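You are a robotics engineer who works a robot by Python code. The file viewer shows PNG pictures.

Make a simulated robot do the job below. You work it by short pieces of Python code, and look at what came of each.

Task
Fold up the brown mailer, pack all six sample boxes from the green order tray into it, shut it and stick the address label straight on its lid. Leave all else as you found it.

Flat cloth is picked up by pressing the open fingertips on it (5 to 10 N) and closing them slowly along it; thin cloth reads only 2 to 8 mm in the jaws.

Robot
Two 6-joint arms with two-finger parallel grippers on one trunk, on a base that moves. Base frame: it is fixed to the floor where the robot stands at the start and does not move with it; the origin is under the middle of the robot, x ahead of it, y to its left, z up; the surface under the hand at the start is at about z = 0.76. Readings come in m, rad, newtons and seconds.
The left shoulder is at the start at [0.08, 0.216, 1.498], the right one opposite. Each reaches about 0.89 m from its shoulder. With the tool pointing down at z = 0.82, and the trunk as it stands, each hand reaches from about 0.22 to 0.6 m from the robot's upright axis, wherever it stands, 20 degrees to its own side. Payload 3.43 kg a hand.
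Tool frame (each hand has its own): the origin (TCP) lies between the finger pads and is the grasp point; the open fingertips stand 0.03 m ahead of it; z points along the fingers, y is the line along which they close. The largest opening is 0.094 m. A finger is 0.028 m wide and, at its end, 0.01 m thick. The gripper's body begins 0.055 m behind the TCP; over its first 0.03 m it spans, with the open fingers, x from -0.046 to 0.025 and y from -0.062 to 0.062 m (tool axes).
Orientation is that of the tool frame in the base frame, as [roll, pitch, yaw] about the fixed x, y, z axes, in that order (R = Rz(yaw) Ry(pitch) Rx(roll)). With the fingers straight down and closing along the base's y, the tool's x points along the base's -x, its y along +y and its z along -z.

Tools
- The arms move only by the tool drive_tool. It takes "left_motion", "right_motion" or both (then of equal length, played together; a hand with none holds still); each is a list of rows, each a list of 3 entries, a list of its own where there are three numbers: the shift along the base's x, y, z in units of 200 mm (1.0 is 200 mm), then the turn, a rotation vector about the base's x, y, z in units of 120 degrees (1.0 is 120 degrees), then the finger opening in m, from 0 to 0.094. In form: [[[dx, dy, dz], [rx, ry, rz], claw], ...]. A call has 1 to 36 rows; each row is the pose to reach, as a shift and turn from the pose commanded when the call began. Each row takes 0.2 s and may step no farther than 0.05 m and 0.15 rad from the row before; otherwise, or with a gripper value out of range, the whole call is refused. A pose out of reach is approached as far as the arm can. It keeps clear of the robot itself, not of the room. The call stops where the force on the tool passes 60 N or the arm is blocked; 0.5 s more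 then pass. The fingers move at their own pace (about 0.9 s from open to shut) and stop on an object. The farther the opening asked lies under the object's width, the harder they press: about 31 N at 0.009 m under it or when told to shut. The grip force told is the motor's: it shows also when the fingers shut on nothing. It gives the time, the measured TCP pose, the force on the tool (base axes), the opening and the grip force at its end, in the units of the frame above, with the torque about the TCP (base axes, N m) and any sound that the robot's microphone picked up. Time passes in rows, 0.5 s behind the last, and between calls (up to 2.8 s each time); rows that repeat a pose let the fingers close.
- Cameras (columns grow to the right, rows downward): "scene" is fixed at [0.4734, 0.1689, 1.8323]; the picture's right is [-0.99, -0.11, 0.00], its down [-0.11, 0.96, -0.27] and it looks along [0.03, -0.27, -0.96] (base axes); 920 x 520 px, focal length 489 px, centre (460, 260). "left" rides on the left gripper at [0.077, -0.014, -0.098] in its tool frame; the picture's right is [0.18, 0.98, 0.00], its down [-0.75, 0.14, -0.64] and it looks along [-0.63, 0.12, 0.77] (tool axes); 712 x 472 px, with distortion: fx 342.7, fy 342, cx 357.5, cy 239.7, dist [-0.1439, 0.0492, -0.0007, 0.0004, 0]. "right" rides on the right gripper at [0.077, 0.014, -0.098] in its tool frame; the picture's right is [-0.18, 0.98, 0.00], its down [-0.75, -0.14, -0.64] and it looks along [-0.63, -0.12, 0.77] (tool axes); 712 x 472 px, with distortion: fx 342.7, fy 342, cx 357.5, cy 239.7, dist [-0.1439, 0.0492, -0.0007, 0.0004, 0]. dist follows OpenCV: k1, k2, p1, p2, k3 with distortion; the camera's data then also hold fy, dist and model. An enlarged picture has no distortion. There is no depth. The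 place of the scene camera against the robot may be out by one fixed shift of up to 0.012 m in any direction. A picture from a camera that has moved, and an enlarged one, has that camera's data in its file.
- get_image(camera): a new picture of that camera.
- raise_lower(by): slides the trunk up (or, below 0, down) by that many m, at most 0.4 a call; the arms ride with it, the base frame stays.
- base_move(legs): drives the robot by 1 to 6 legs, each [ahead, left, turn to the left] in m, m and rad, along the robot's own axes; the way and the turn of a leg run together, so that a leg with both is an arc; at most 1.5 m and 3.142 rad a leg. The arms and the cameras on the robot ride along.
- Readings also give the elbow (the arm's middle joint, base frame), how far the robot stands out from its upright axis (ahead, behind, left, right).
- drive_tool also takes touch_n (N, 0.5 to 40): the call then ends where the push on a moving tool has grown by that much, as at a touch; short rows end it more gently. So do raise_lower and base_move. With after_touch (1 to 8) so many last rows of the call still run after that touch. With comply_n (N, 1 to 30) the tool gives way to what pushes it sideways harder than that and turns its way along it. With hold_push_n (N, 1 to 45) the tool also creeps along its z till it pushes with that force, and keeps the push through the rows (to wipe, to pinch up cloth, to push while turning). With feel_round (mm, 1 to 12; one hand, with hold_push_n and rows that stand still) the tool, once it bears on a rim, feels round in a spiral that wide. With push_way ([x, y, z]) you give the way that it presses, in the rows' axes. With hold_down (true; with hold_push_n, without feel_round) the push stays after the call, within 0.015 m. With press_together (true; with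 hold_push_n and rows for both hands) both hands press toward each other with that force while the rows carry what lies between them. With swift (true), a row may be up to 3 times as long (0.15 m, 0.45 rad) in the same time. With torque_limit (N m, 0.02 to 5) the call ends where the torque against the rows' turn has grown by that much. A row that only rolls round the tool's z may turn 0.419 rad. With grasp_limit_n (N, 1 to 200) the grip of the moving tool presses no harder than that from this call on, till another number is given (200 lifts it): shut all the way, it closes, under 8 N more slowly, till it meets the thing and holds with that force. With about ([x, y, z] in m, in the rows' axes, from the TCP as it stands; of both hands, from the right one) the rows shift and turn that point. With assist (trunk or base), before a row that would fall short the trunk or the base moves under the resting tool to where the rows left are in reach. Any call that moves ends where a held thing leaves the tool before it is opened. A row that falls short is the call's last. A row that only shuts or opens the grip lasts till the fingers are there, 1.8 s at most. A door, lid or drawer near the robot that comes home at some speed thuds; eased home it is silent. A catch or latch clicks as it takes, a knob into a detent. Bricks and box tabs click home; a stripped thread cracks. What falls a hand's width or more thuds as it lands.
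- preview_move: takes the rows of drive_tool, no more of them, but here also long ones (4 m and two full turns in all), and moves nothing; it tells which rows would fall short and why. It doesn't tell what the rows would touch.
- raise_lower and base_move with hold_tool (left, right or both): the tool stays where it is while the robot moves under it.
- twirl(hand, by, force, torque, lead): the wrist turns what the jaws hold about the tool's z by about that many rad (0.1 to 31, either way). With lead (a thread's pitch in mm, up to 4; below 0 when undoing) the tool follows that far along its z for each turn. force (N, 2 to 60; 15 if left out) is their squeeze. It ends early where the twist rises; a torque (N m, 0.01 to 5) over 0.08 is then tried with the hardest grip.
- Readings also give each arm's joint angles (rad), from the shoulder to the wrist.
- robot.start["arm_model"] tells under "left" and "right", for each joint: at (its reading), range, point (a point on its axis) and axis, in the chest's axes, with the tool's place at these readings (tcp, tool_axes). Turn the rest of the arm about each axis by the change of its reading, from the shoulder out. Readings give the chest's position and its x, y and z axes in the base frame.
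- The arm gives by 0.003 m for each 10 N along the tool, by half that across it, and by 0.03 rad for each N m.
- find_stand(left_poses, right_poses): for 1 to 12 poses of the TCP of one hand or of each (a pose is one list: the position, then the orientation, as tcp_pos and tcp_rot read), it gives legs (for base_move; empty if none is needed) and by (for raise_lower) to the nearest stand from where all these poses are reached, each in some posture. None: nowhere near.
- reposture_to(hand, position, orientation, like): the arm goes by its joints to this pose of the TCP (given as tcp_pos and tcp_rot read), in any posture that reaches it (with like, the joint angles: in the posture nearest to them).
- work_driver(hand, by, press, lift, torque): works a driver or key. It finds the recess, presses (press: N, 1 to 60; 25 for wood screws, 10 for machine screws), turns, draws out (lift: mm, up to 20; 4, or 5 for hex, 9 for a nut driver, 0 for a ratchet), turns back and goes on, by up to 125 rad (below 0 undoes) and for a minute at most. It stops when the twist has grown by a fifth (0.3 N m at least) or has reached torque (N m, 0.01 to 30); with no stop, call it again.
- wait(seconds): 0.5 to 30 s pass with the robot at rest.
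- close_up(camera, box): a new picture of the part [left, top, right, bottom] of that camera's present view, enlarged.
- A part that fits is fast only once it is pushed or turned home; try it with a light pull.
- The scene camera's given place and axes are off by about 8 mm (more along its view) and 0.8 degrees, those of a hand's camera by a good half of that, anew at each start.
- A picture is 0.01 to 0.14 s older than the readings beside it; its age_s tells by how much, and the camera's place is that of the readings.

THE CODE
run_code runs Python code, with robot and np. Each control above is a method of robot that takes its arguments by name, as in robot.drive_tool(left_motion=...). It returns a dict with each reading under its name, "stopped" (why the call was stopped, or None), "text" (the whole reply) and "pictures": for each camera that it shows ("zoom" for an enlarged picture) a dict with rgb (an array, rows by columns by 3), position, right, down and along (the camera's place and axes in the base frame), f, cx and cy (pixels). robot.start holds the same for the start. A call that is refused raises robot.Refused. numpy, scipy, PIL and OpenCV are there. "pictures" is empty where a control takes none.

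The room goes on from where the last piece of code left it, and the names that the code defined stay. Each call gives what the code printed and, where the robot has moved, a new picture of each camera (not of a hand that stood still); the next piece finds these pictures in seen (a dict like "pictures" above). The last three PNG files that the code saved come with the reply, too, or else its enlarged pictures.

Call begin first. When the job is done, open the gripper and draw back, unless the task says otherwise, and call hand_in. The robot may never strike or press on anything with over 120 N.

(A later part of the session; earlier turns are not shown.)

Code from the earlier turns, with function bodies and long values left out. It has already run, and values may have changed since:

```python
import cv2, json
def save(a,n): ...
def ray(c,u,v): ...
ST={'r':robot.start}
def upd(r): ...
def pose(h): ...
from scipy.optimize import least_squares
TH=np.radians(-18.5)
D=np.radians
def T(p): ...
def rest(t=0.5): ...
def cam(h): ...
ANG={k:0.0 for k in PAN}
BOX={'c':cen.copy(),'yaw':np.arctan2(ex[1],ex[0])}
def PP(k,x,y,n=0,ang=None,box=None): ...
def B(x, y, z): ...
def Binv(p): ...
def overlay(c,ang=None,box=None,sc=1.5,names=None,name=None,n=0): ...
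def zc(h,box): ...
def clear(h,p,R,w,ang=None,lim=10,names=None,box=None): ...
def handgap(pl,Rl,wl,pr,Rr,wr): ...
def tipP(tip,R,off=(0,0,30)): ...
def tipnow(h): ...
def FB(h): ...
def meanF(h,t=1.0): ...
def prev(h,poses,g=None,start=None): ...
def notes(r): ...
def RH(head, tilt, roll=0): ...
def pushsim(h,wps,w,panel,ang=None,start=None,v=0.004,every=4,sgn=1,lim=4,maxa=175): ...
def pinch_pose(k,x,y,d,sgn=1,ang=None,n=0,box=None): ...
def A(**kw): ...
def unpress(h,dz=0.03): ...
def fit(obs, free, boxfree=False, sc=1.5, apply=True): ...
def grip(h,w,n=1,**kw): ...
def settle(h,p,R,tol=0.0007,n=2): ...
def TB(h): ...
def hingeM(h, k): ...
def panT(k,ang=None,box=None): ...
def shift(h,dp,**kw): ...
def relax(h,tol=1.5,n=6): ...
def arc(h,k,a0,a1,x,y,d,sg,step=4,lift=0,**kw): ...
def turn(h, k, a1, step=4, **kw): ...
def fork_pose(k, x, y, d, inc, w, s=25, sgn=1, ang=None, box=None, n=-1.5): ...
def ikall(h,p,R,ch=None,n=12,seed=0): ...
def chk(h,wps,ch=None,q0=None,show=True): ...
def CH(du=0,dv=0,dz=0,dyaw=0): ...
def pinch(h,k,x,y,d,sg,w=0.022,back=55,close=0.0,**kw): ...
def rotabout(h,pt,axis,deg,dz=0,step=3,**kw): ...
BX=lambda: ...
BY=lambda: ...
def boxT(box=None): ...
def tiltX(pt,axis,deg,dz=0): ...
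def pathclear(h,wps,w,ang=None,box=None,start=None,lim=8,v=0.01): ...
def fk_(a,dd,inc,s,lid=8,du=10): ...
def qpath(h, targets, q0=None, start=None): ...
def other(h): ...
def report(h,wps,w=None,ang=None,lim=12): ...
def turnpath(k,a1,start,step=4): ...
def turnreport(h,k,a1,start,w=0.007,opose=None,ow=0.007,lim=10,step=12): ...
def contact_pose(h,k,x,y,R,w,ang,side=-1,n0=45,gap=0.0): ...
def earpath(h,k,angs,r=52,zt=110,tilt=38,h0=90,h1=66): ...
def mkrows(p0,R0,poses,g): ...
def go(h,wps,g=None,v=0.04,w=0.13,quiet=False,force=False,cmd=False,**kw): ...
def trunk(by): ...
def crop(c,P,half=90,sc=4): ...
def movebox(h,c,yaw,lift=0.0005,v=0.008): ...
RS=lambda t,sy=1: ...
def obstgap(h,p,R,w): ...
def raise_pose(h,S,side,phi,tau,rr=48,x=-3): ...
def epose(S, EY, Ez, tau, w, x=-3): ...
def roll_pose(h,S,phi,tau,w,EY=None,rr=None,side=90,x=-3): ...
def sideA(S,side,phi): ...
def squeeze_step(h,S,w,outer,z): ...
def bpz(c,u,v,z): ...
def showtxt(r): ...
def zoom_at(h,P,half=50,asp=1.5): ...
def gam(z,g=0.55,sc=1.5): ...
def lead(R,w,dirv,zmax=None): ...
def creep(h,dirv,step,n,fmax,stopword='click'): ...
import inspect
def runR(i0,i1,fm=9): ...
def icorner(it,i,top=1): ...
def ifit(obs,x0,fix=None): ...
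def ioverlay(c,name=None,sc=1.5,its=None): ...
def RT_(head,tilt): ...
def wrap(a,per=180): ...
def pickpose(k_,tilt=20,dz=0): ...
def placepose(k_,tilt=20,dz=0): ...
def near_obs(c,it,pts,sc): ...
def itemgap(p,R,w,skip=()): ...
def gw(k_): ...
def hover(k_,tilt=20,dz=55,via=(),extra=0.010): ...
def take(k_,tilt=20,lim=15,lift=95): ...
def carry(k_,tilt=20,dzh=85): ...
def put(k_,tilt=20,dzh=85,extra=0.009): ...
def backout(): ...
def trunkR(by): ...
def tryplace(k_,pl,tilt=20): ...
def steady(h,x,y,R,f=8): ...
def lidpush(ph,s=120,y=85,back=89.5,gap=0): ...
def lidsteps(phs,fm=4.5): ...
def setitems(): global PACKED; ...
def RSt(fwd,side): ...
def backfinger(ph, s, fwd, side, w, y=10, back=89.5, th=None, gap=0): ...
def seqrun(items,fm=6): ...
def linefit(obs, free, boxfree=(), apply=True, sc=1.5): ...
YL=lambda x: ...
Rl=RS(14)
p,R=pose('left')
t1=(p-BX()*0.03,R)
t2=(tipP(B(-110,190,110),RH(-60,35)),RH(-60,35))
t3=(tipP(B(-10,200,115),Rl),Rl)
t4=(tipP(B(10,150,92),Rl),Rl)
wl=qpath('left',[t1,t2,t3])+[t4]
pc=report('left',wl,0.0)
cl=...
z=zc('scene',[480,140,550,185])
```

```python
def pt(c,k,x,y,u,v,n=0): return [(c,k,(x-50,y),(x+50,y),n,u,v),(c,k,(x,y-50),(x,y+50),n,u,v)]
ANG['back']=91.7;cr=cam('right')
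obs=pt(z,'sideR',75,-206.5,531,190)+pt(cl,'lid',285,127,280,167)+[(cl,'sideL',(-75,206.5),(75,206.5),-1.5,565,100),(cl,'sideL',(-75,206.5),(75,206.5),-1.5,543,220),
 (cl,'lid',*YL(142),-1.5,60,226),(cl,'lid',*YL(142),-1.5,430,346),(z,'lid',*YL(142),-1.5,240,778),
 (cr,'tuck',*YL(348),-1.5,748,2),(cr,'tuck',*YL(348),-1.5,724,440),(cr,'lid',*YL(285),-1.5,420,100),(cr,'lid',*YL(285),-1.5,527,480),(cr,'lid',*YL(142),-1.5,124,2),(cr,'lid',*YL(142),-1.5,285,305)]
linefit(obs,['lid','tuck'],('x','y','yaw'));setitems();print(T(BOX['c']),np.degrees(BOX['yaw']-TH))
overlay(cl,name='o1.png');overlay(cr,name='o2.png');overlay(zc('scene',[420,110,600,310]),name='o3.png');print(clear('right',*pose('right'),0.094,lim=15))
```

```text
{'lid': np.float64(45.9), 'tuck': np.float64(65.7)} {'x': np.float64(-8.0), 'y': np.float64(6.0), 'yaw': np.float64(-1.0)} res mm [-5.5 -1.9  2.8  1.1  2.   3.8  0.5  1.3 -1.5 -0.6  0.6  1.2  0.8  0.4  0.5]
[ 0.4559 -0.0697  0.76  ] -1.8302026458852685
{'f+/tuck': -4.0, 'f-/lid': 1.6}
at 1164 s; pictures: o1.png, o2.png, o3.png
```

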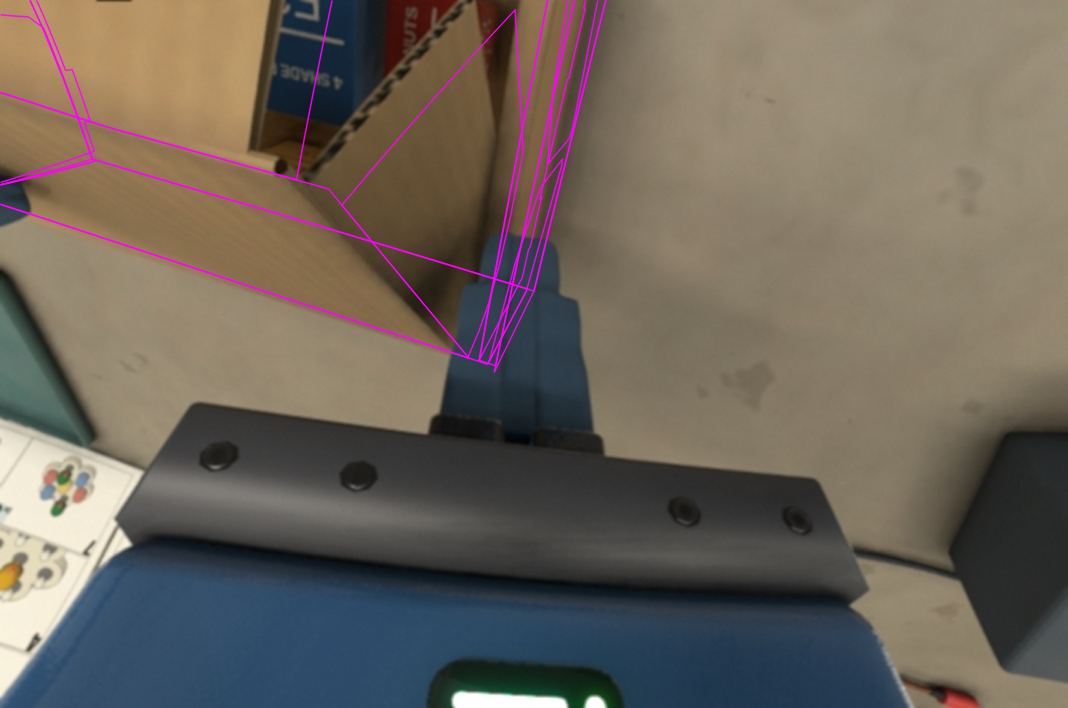

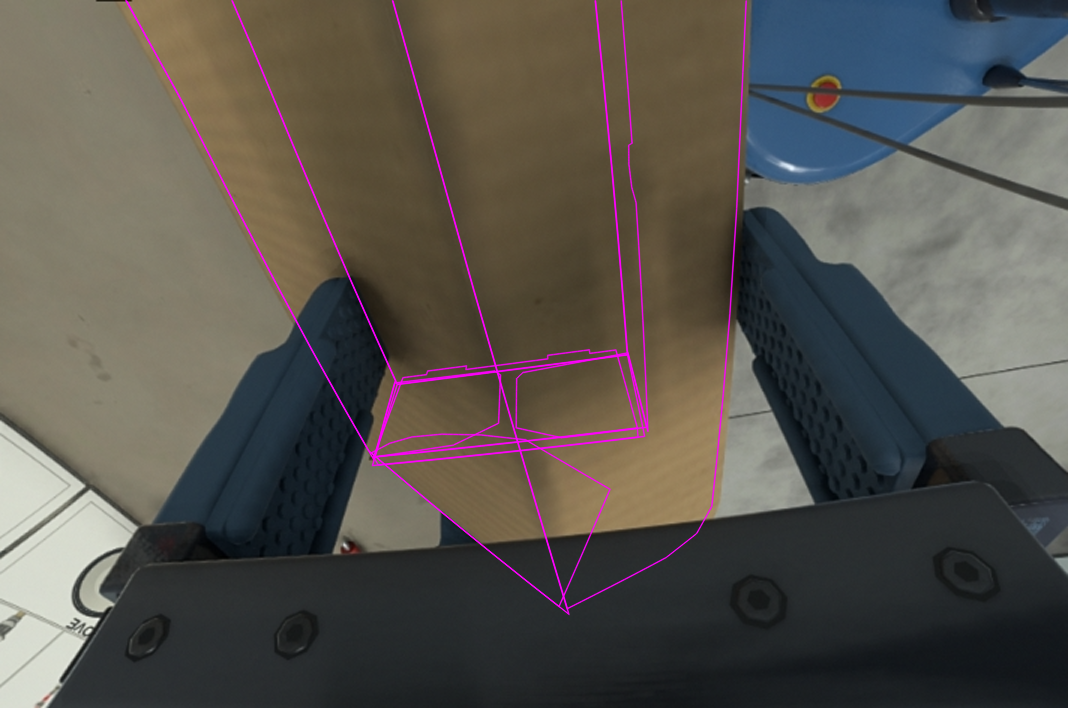

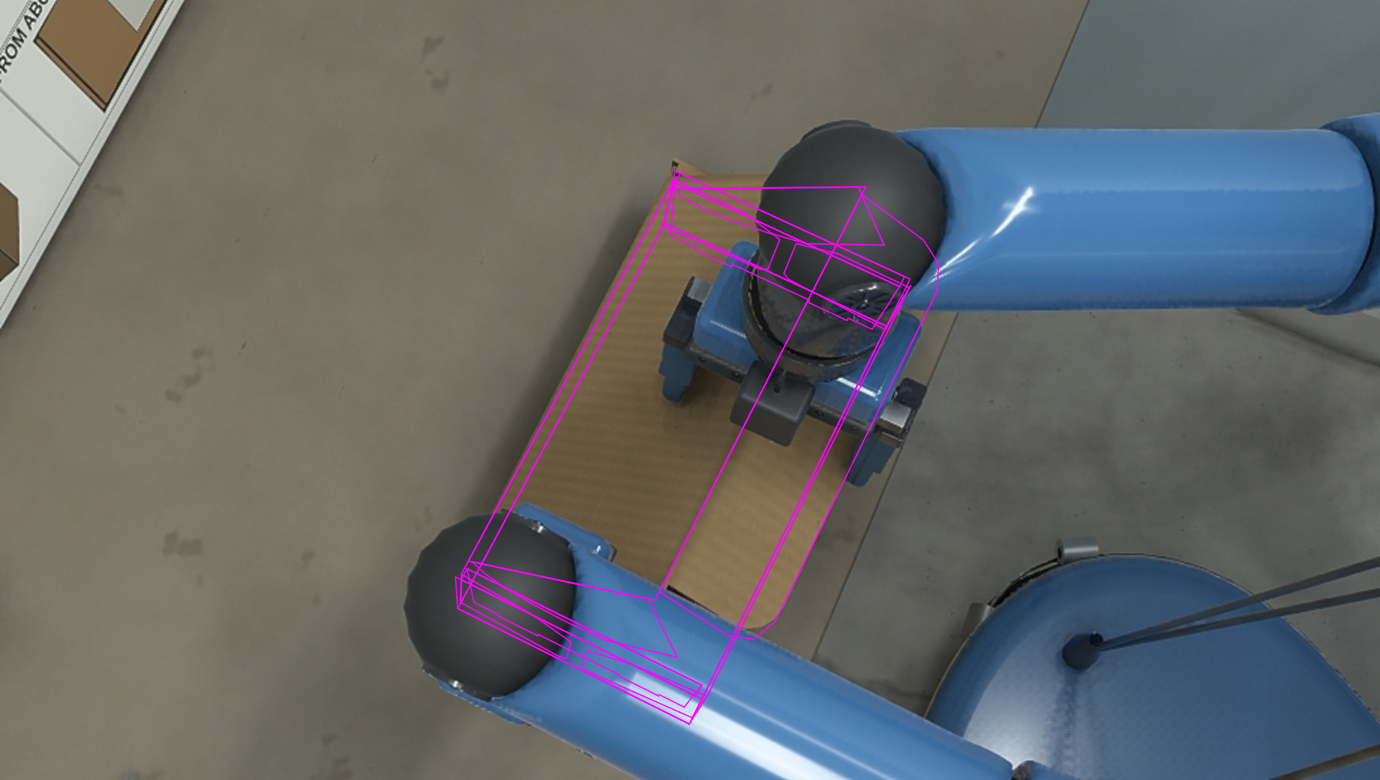

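```python
import scipy.optimize as so
print(least_squares)
def linefit(obs,free,boxfree=(),apply=True,sc=1.5):
    B0=dict(BOX);bx,by=BX(),BY()
    def mk(x):
        a=dict(ANG);a.update(dict(zip(free,x)));e=dict(zip(boxfree,x[len(free):]))
        b={'c':B0['c']+bx*e.get('x',0)/1000+by*e.get('y',0)/1000,'yaw':B0['yaw']+D(e.get('yaw',0))};return a,b
    rays=[ray(o[0],o[5]/sc,o[6]/sc) for o in obs]
    def f(x):
        a,b=mk(x);out=[]
        for (c,k,p0,p1,n,u,v),(o,d) in zip(obs,rays):
            A_=PP(k,*p0,n,a,b);B_=PP(k,*p1,n,a,b);nn=np.cross(d,B_-A_);nn/=np.linalg.norm(nn)
            out.append((A_-o)@nn*1000)
        return np.array(out)
    x=np.array([ANG[k] for k in free]+[0.0]*len(boxfree),float)
    for it in range(12):
        r=f(x);J=np.stack([(f(x+0.05*e)-f(x-0.05*e))/0.1 for e in np.eye(len(x))],1)
        x=x-np.linalg.solve(J.T@J+1e-3*np.eye(len(x)),J.T@r)
    a,b=mk(x)
    print({k:round(float(a[k]),1) for k in free},dict(zip(boxfree,x[len(free):].round(2).tolist())),'res mm',f(x).round(1))
    if apply: ANG.update(a);BOX.update(b)
linefit(obs,['lid','tuck'],('x','y','yaw'));setitems();print(T(BOX['c']),np.degrees(BOX['yaw']-TH))
overlay(cl,name='o1.png');overlay(cr,name='o2.png');overlay(zc('scene',[420,110,600,310]),name='o3.png');print(clear('right',*pose('right'),0.094,lim=15))
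```

```text
<function least_squares at 0x7fe4c9602de0>
{'lid': 45.9, 'tuck': 65.7} {'x': 0.0, 'y': 0.0, 'yaw': -0.0} res mm [-5.5 -1.9  2.8  1.1  2.   3.8  0.5  1.3 -1.5 -0.6  0.6  1.2  0.8  0.4  0.5]
[ 0.4559 -0.0697  0.76  ] -1.8302044117948935
{'f+/tuck': -4.0, 'f-/lid': 1.6}
at 1164 s; pictures: o1.png, o2.png, o3.png
```

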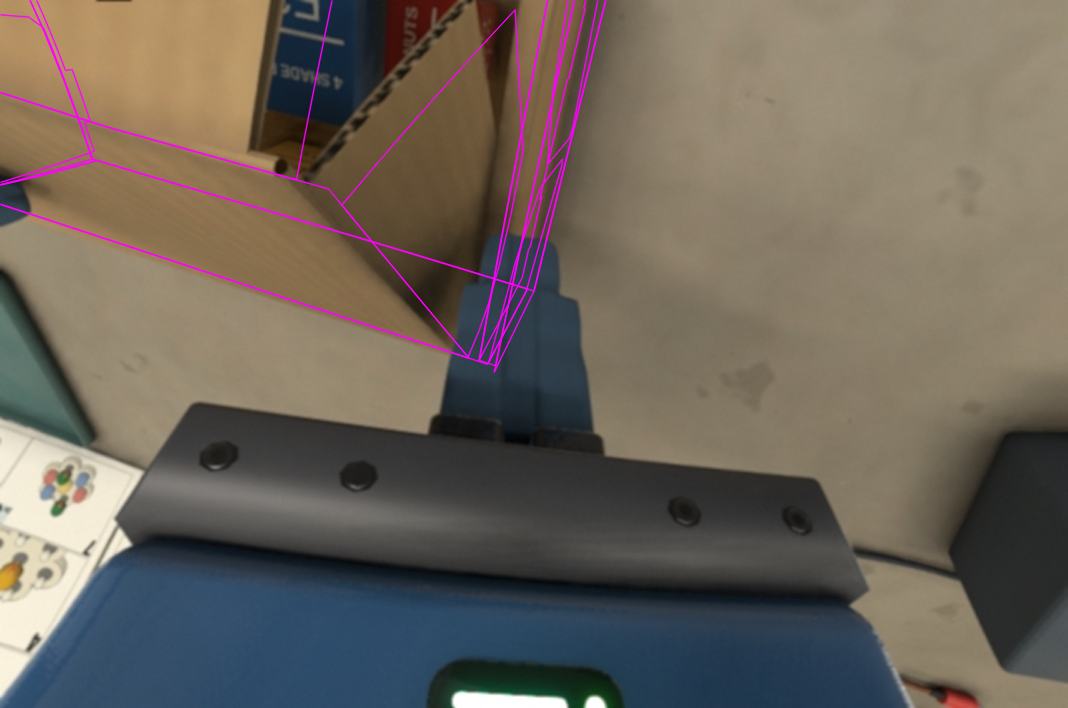

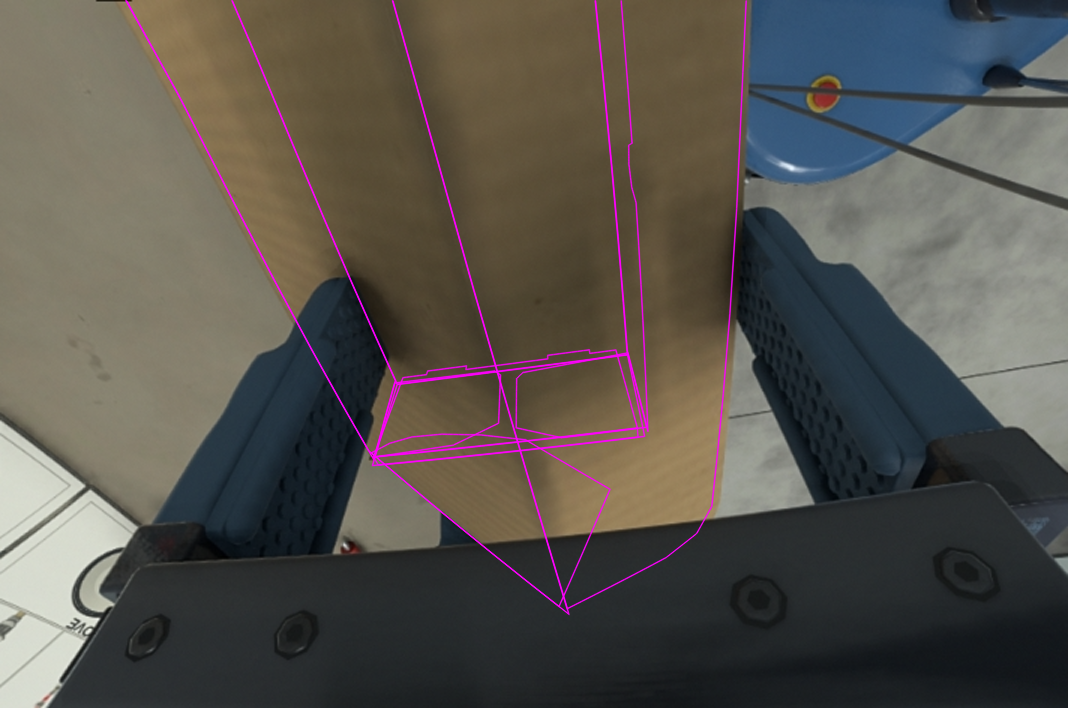

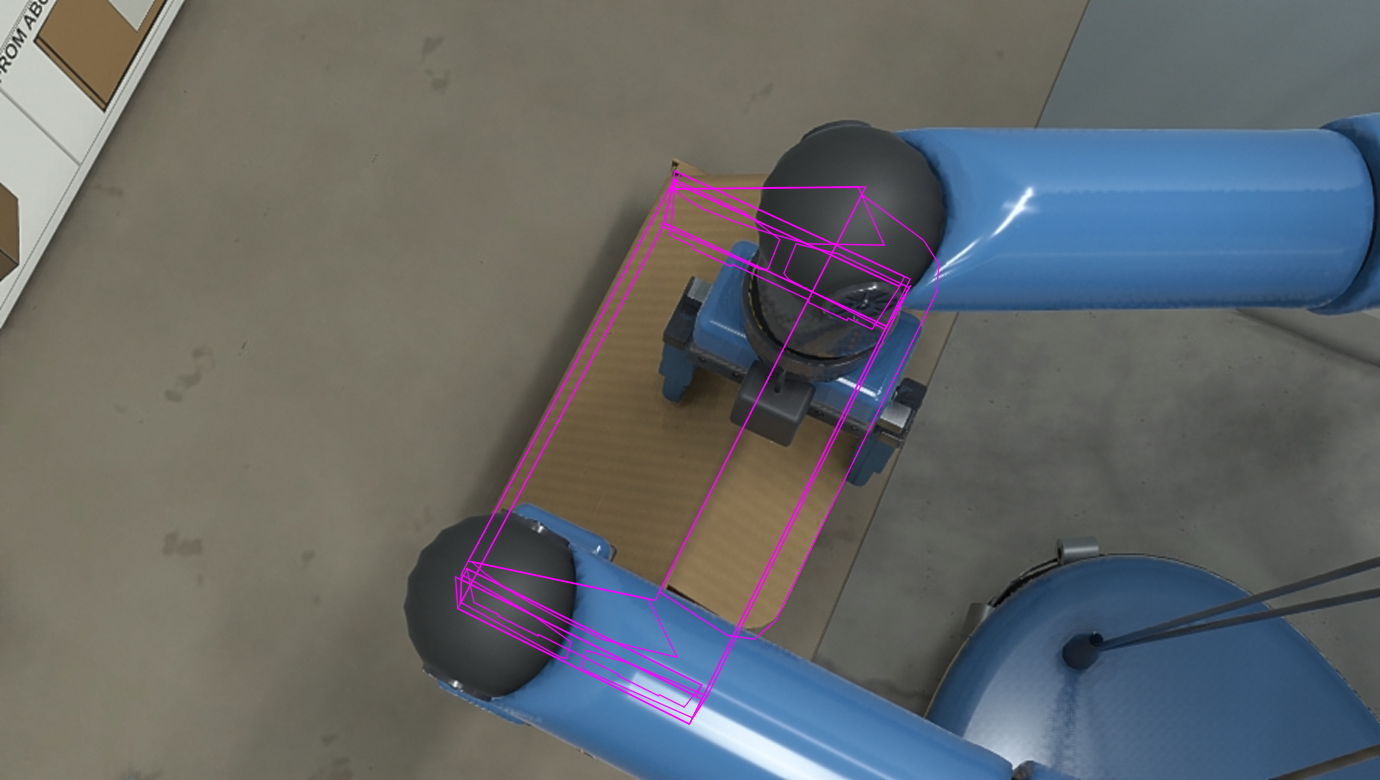

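```python
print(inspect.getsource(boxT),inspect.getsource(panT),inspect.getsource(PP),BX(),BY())
for dy in (0,-3,-6):
    b={'c':BOX['c']+BY()*dy/1000,'yaw':BOX['yaw']};out=[]
    for c,k,p0,p1,n,u,v in obs:
        o,d=ray(c,u/1.5,v/1.5);A_=PP(k,*p0,n,ANG,b);B_=PP(k,*p1,n,ANG,b);nn=np.cross(d,B_-A_);nn/=np.linalg.norm(nn);out.append((A_-o)@nn*1000)
    print(dy,np.round(out,1))
```

```text
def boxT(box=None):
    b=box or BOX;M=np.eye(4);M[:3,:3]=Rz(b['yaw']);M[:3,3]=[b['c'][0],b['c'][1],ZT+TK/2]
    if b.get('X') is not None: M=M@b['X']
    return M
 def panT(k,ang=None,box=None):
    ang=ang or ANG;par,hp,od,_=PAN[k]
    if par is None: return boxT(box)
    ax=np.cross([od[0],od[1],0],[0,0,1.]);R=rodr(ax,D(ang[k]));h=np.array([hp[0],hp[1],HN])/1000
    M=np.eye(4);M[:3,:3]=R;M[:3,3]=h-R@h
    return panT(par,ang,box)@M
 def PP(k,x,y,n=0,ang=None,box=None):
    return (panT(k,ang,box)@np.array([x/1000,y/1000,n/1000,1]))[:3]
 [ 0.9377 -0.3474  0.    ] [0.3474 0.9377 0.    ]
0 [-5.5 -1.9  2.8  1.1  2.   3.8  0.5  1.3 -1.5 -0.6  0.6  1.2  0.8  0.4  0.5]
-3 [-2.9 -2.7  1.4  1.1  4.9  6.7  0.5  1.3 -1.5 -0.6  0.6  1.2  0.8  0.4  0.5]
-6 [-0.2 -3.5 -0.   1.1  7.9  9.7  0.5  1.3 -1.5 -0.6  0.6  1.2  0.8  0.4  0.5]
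at 1164 s; pictures: none, as the robot has not moved
```

```python
obs=[o if o[1]!='sideL' else (o[0],'sideL',(-75,138.5),(75,138.5),-1.5,o[5],o[6]) for o in obs]
linefit(obs,['lid','tuck'],('x','y','yaw'));setitems();print(T(BOX['c']),np.degrees(BOX['yaw']-TH))
overlay(cl,name='o1.png');overlay(cr,name='o2.png');overlay(zc('scene',[420,110,600,310]),name='o3.png');print(clear('right',*pose('right'),0.094,lim=15),tipnow('left').round(1),tipnow('right').round(1))
```

```text
{'lid': 46.1, 'tuck': 65.9} {'x': 0.01, 'y': -6.83, 'yaw': 0.75} res mm [-0.4 -1.7  0.7 -0.7 -0.8  1.   1.2  0.2 -0.9  0.2 -0.2  1.5 -0.1  1.2  0.1]
[ 0.4557 -0.0765  0.76  ] -1.0789072522837158
{'f+/tuck': -3.6, 'f-/lid': 2.0} [ 17.1 150.5  91.8] [-41.9  10.5 134.9]
at 1164 s; pictures: o1.png, o2.png, o3.png
```

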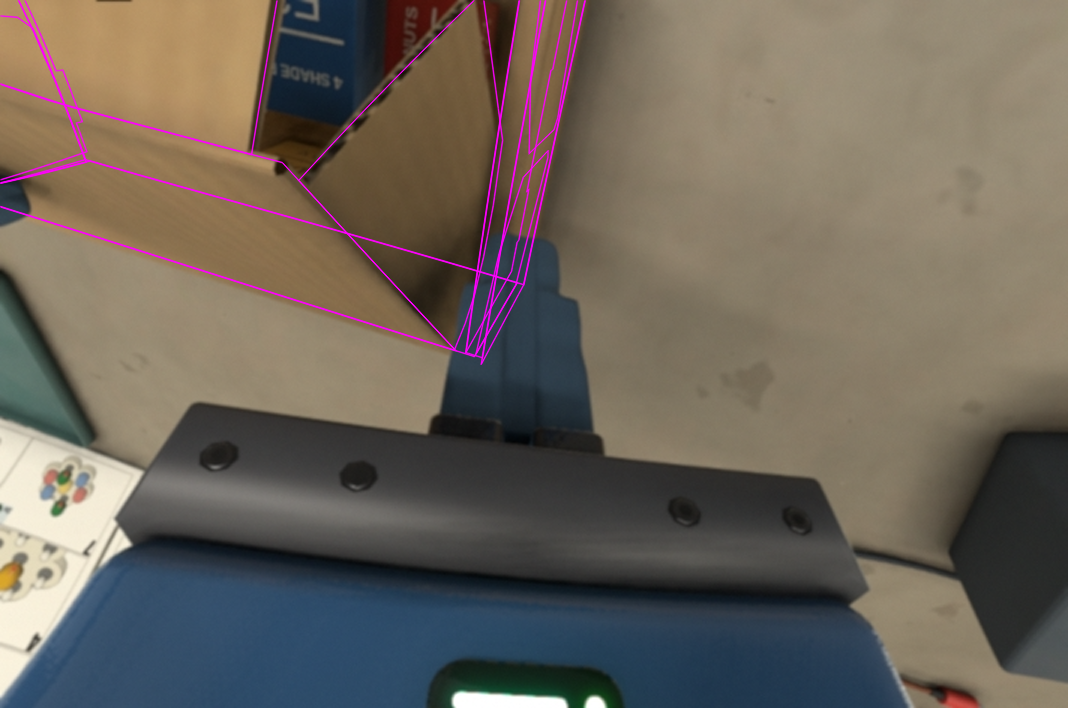

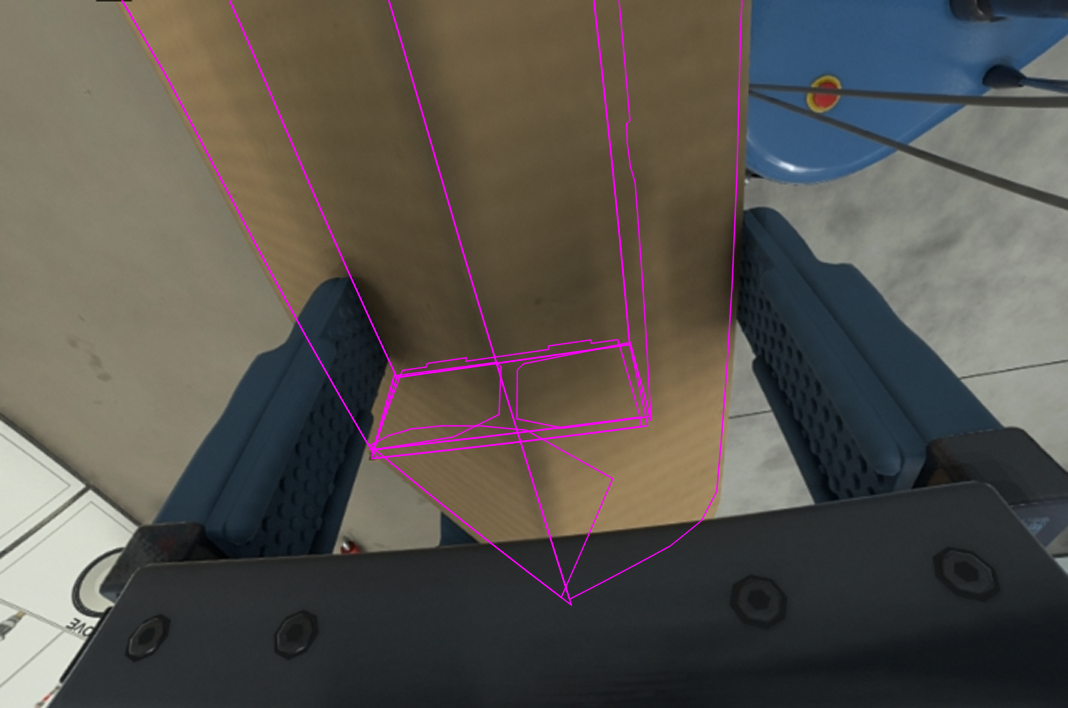

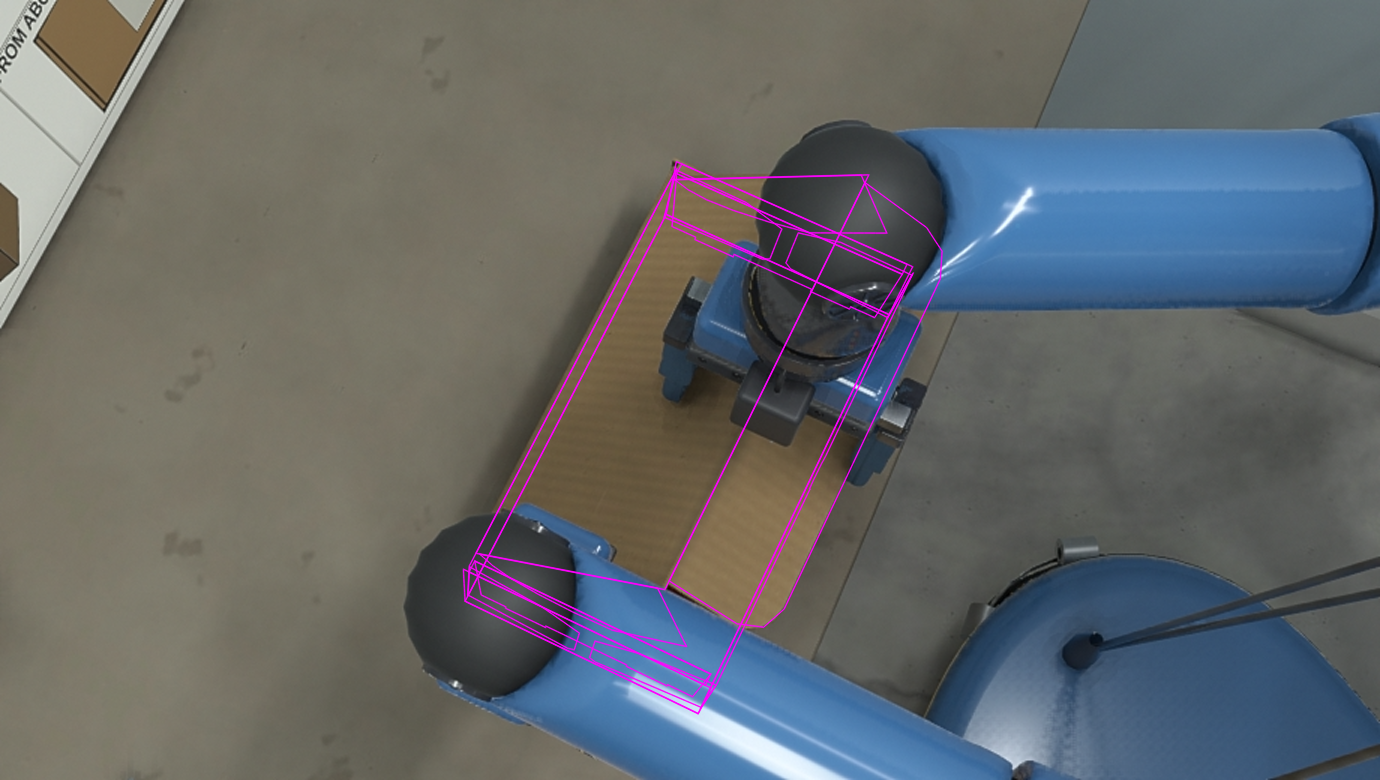

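```python
Rv=RH(-90,25)
pv=(tipP(B(0,235,150),Rv),Rv)
wl=qpath('left',[(tipP(B(15,200,125),Rl),Rl),(pv[0],pv[1],np.array([0.2,0.2,0,1.4,0.5,-1.7,-1.7]))]);pc=report('left',wl,0.094);print(min(obstgap('left',p,R,0.094) for p,R in wl))
go('left',wl[:len(wl)//3],quiet=True);go('left',wl[len(wl)//3:],g=0.094,quiet=True);settle('left',*pv);rest(0.8)
cl=cam('left');overlay(cl,name='o1.png');z=zc('scene',[430,200,570,310]);overlay(z,name='o2.png');
zl=zoom_at('left',B(0,135,80),110,1.5);overlay(zl,name='o3.png');
```

```text
left clear {'f-/lid': -15.2, 'f-/dustL': -7.0} handgap 73 zmin 89 every row is in reach
128.63997631426358
at 1172 s; pictures: scene, left, o1.png, o2.png, o3.png
```

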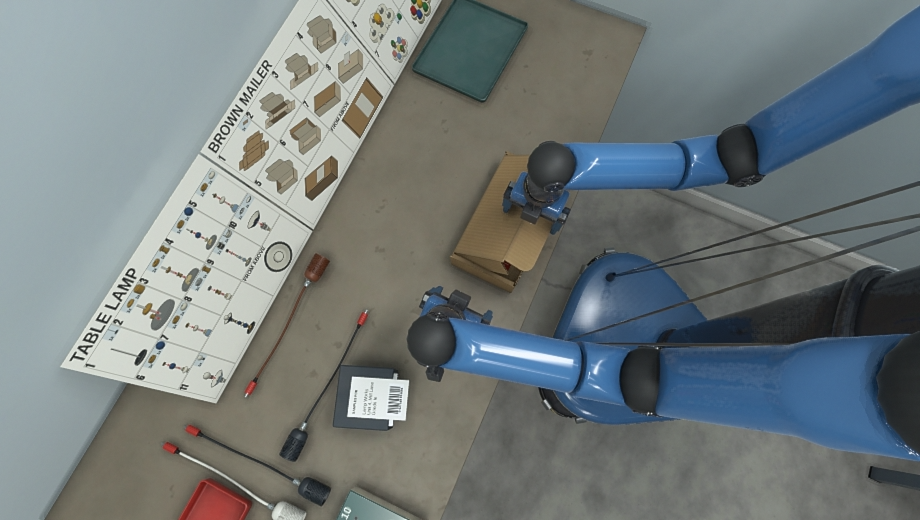

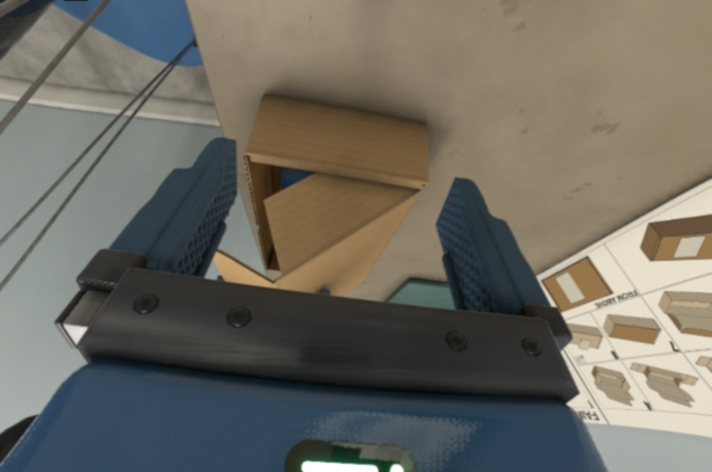

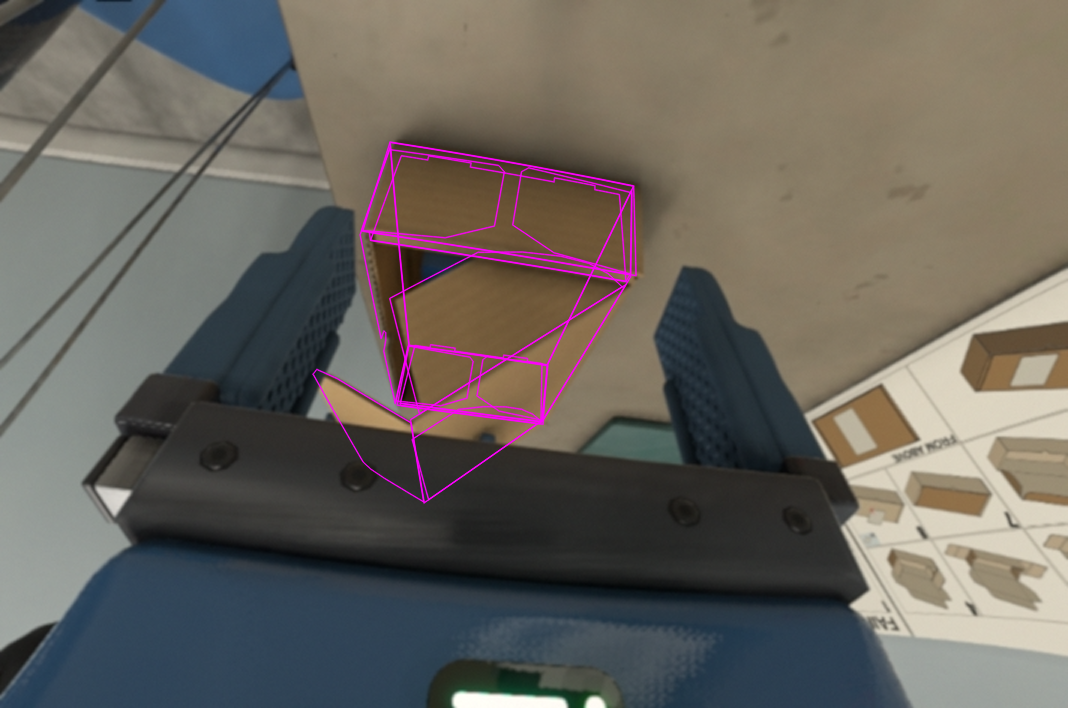

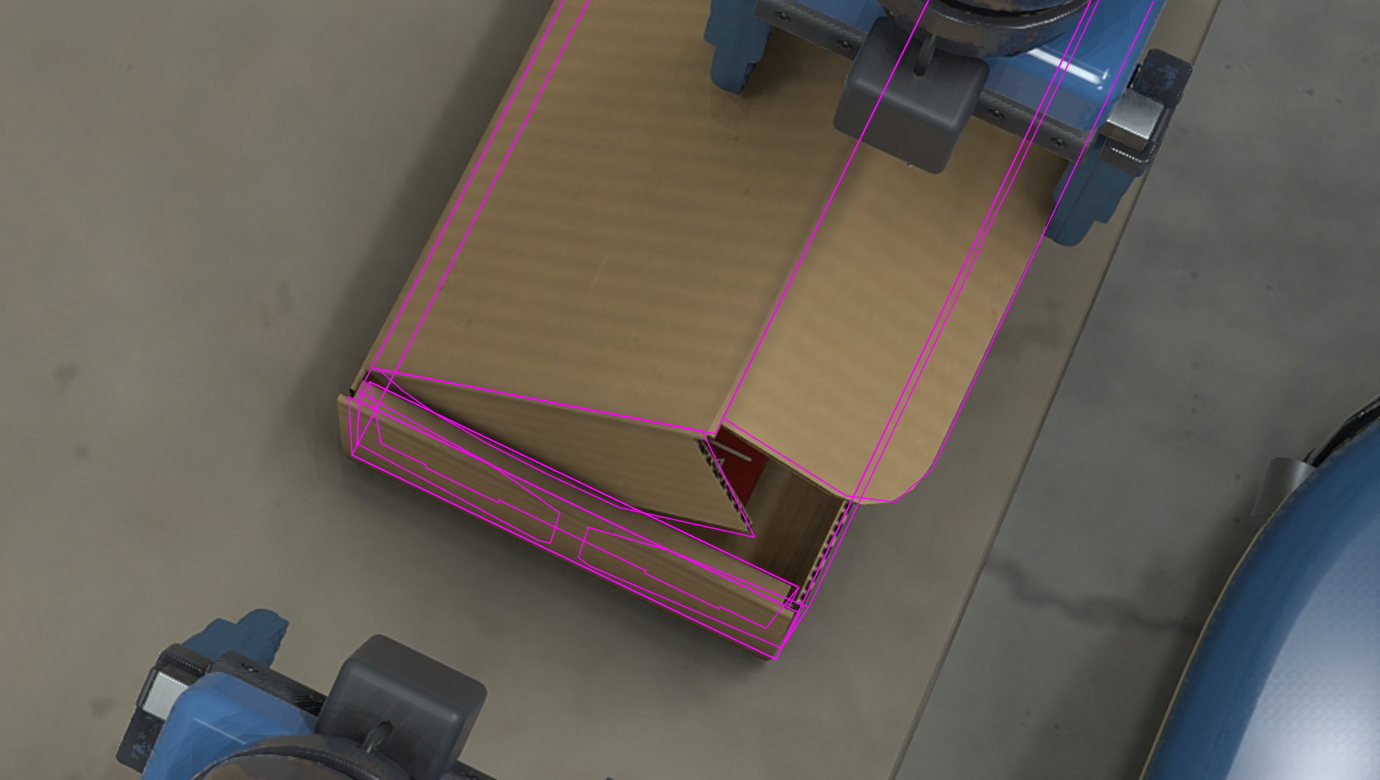

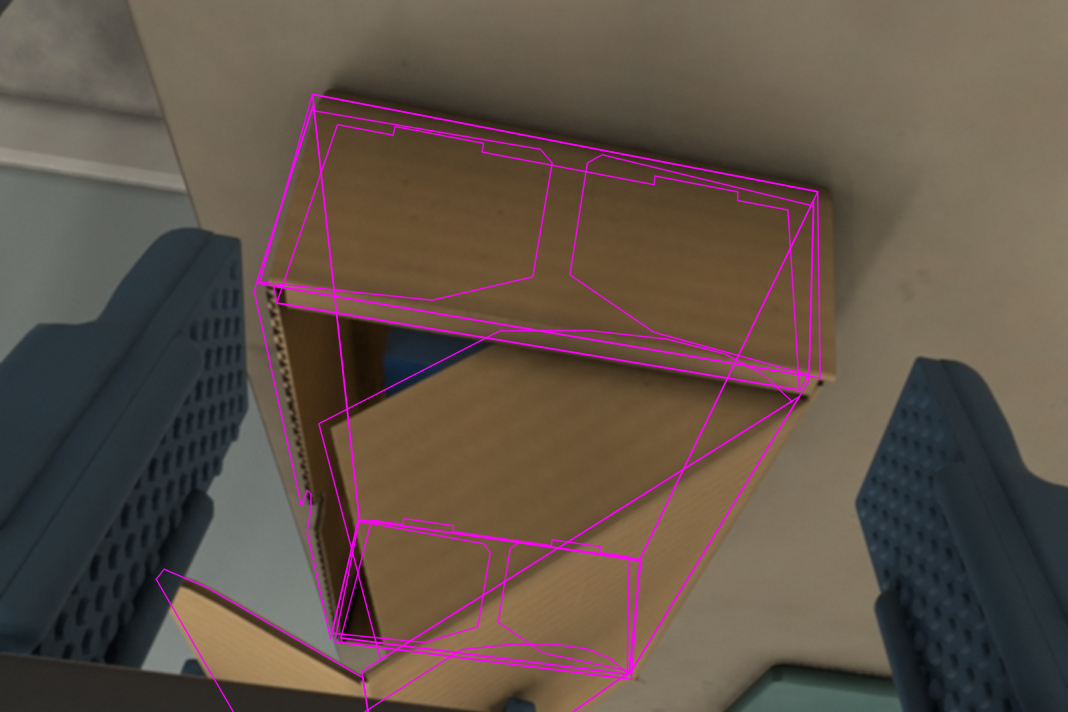

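```python
obs2=[o for o in obs if o[0] is cr or o[1]=='sideR']+pt(z,'sideL',75,206.5,340,398)+pt(z,'sideL',-75,138.5,772,658)+pt(zl,'sideL',75,206.5,835,379)+pt(zl,'sideL',75,138.5,831,191)+pt(zl,'sideL',-75,138.5,322,94)+pt(zl,'sideL',-75,206.5,268,283)
obs2+=[(zl,'front',*YL(-143),0,277,300),(zl,'front',*YL(-143),0,326,600),(z,'front',*YL(-143),0,801,603),(z,'front',*YL(-143),0,843,510),(z,'lid',*YL(285),-1,722,425),(z,'tuck',*YL(348),-1,938,460),(z,'tuck',*YL(348),-1,1040,245)]+pt(zl,'dustL',260,186,331,428)
linefit(obs2,['lid','tuck','front','dustL'],('x','y','yaw'));setitems();print(T(BOX['c']),np.degrees(BOX['yaw']-TH))
overlay(zl,name='o1.png');overlay(cr,name='o2.png');overlay(z,name='o3.png');print(clear('right',*pose('right'),0.094,lim=15),tipnow('right').round(1))
```

```text
{'lid': 47.4, 'tuck': 64.3, 'front': 89.5, 'dustL': 92.4} {'x': 1.61, 'y': 1.06, 'yaw': -0.35} res mm [-0.9 -0.8 -0.   0.3  0.1 -1.   2.1  1.6  0.9  0.3 -1.3 -1.2  0.1  1.5  0.5  1.4 -0.5  0.4 -0.4 -0.  -1.7  0.5  1.   0.2  1.3 -0.1 -0.4  0.2 -0.4]
[ 0.4573 -0.0755  0.76  ] -1.431617416973175
{'f+/tuck': -4.6, 'f-/lid': 3.0} [-43.5   9.1 134.8]
at 1172 s; pictures: o1.png, o2.png, o3.png
```

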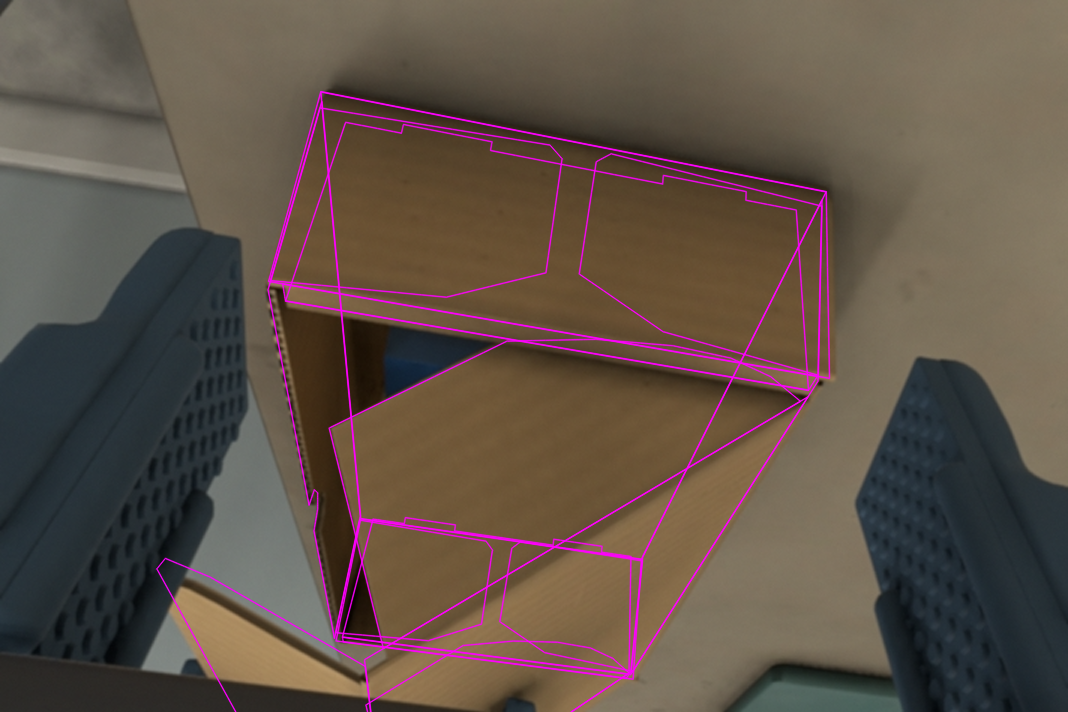

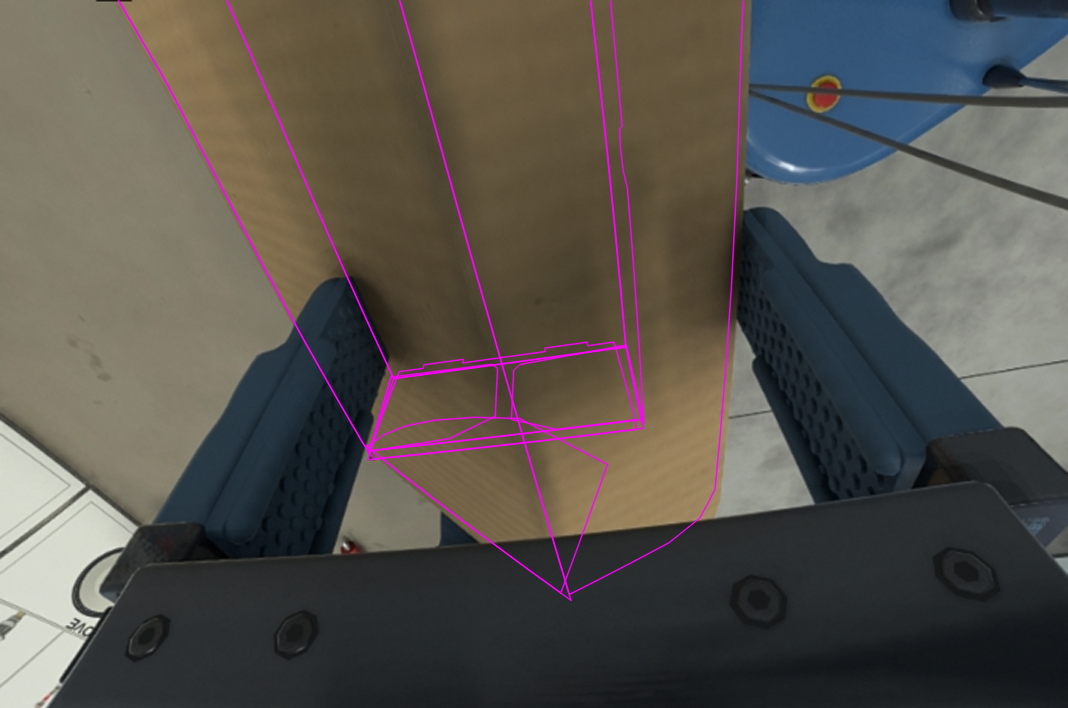

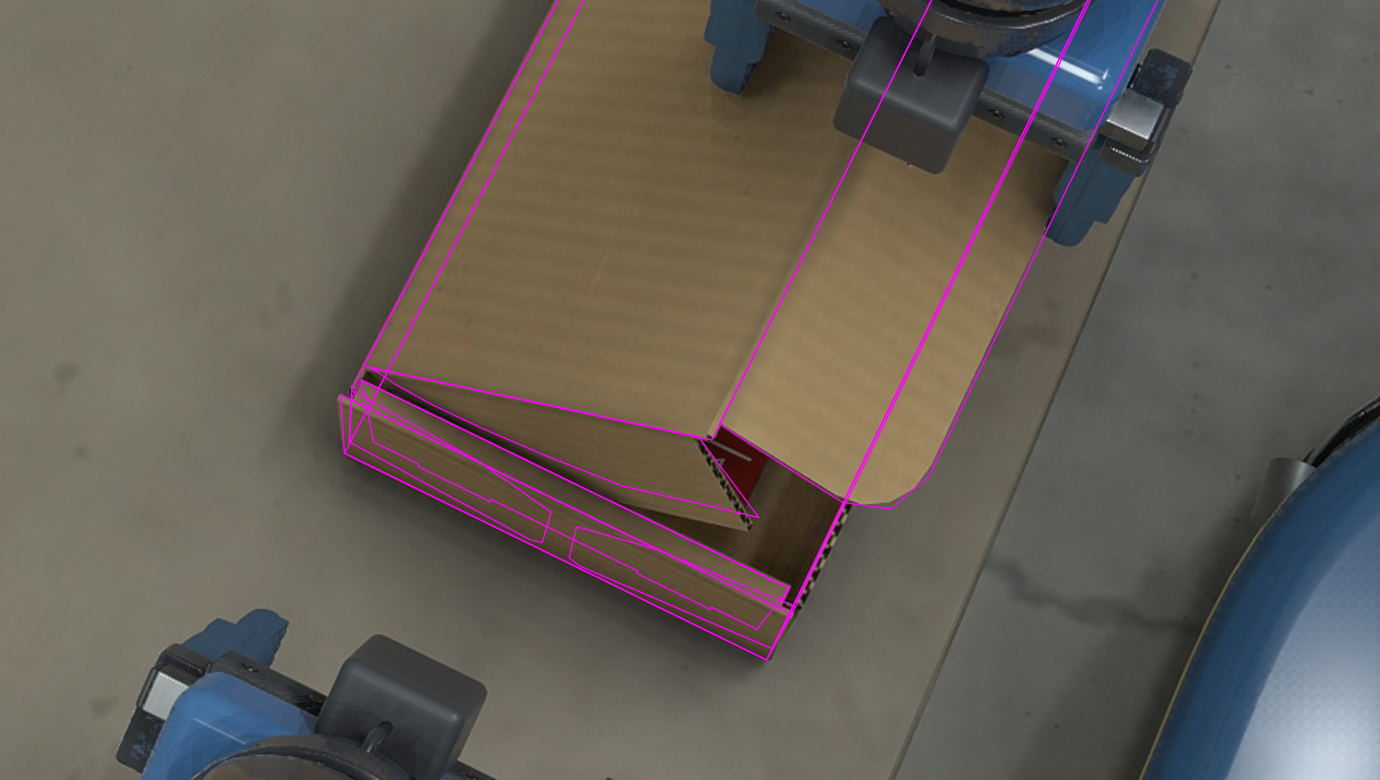

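```python
ANG.update(lid=45.3,tuck=65,dustL=88,dustR=88,front=89.3)
t3=(tipP(B(12,200,120),Rl),Rl);t4=(tipP(B(15,146,88),Rl),Rl)
grip('left',0.0)
wl=qpath('left',[(t3[0],t3[1],np.array([0.1,0.1,0,1.5,0.2,-1.7,0]))])+[t4];pc=report('left',wl,0.0)
go('left',wl[:-1],quiet=True);go('left',[t4],quiet=True,v=0.015);settle('left',*t4)
steady('left',15,141.5,Rl,f=13)
c=cam('left');overlay(c,name='o1.png');print(FB('right').round(1))
```

```text
left clear {'f-/lid': 11.7, 'f-/dustL': 6.5} handgap 69 zmin 86 every row is in reach
  >> ["stopped in row 8 (left hand): the force on the tool changed by as much as was asked; the commanded pose now lies on the row's line, as far along as the tool got"]
left [-2.5  0.3 11.4] [ 15.5 141.6  70.2]
[1.6 0.2 1.1]
at 1185 s; pictures: scene, left, o1.png
```

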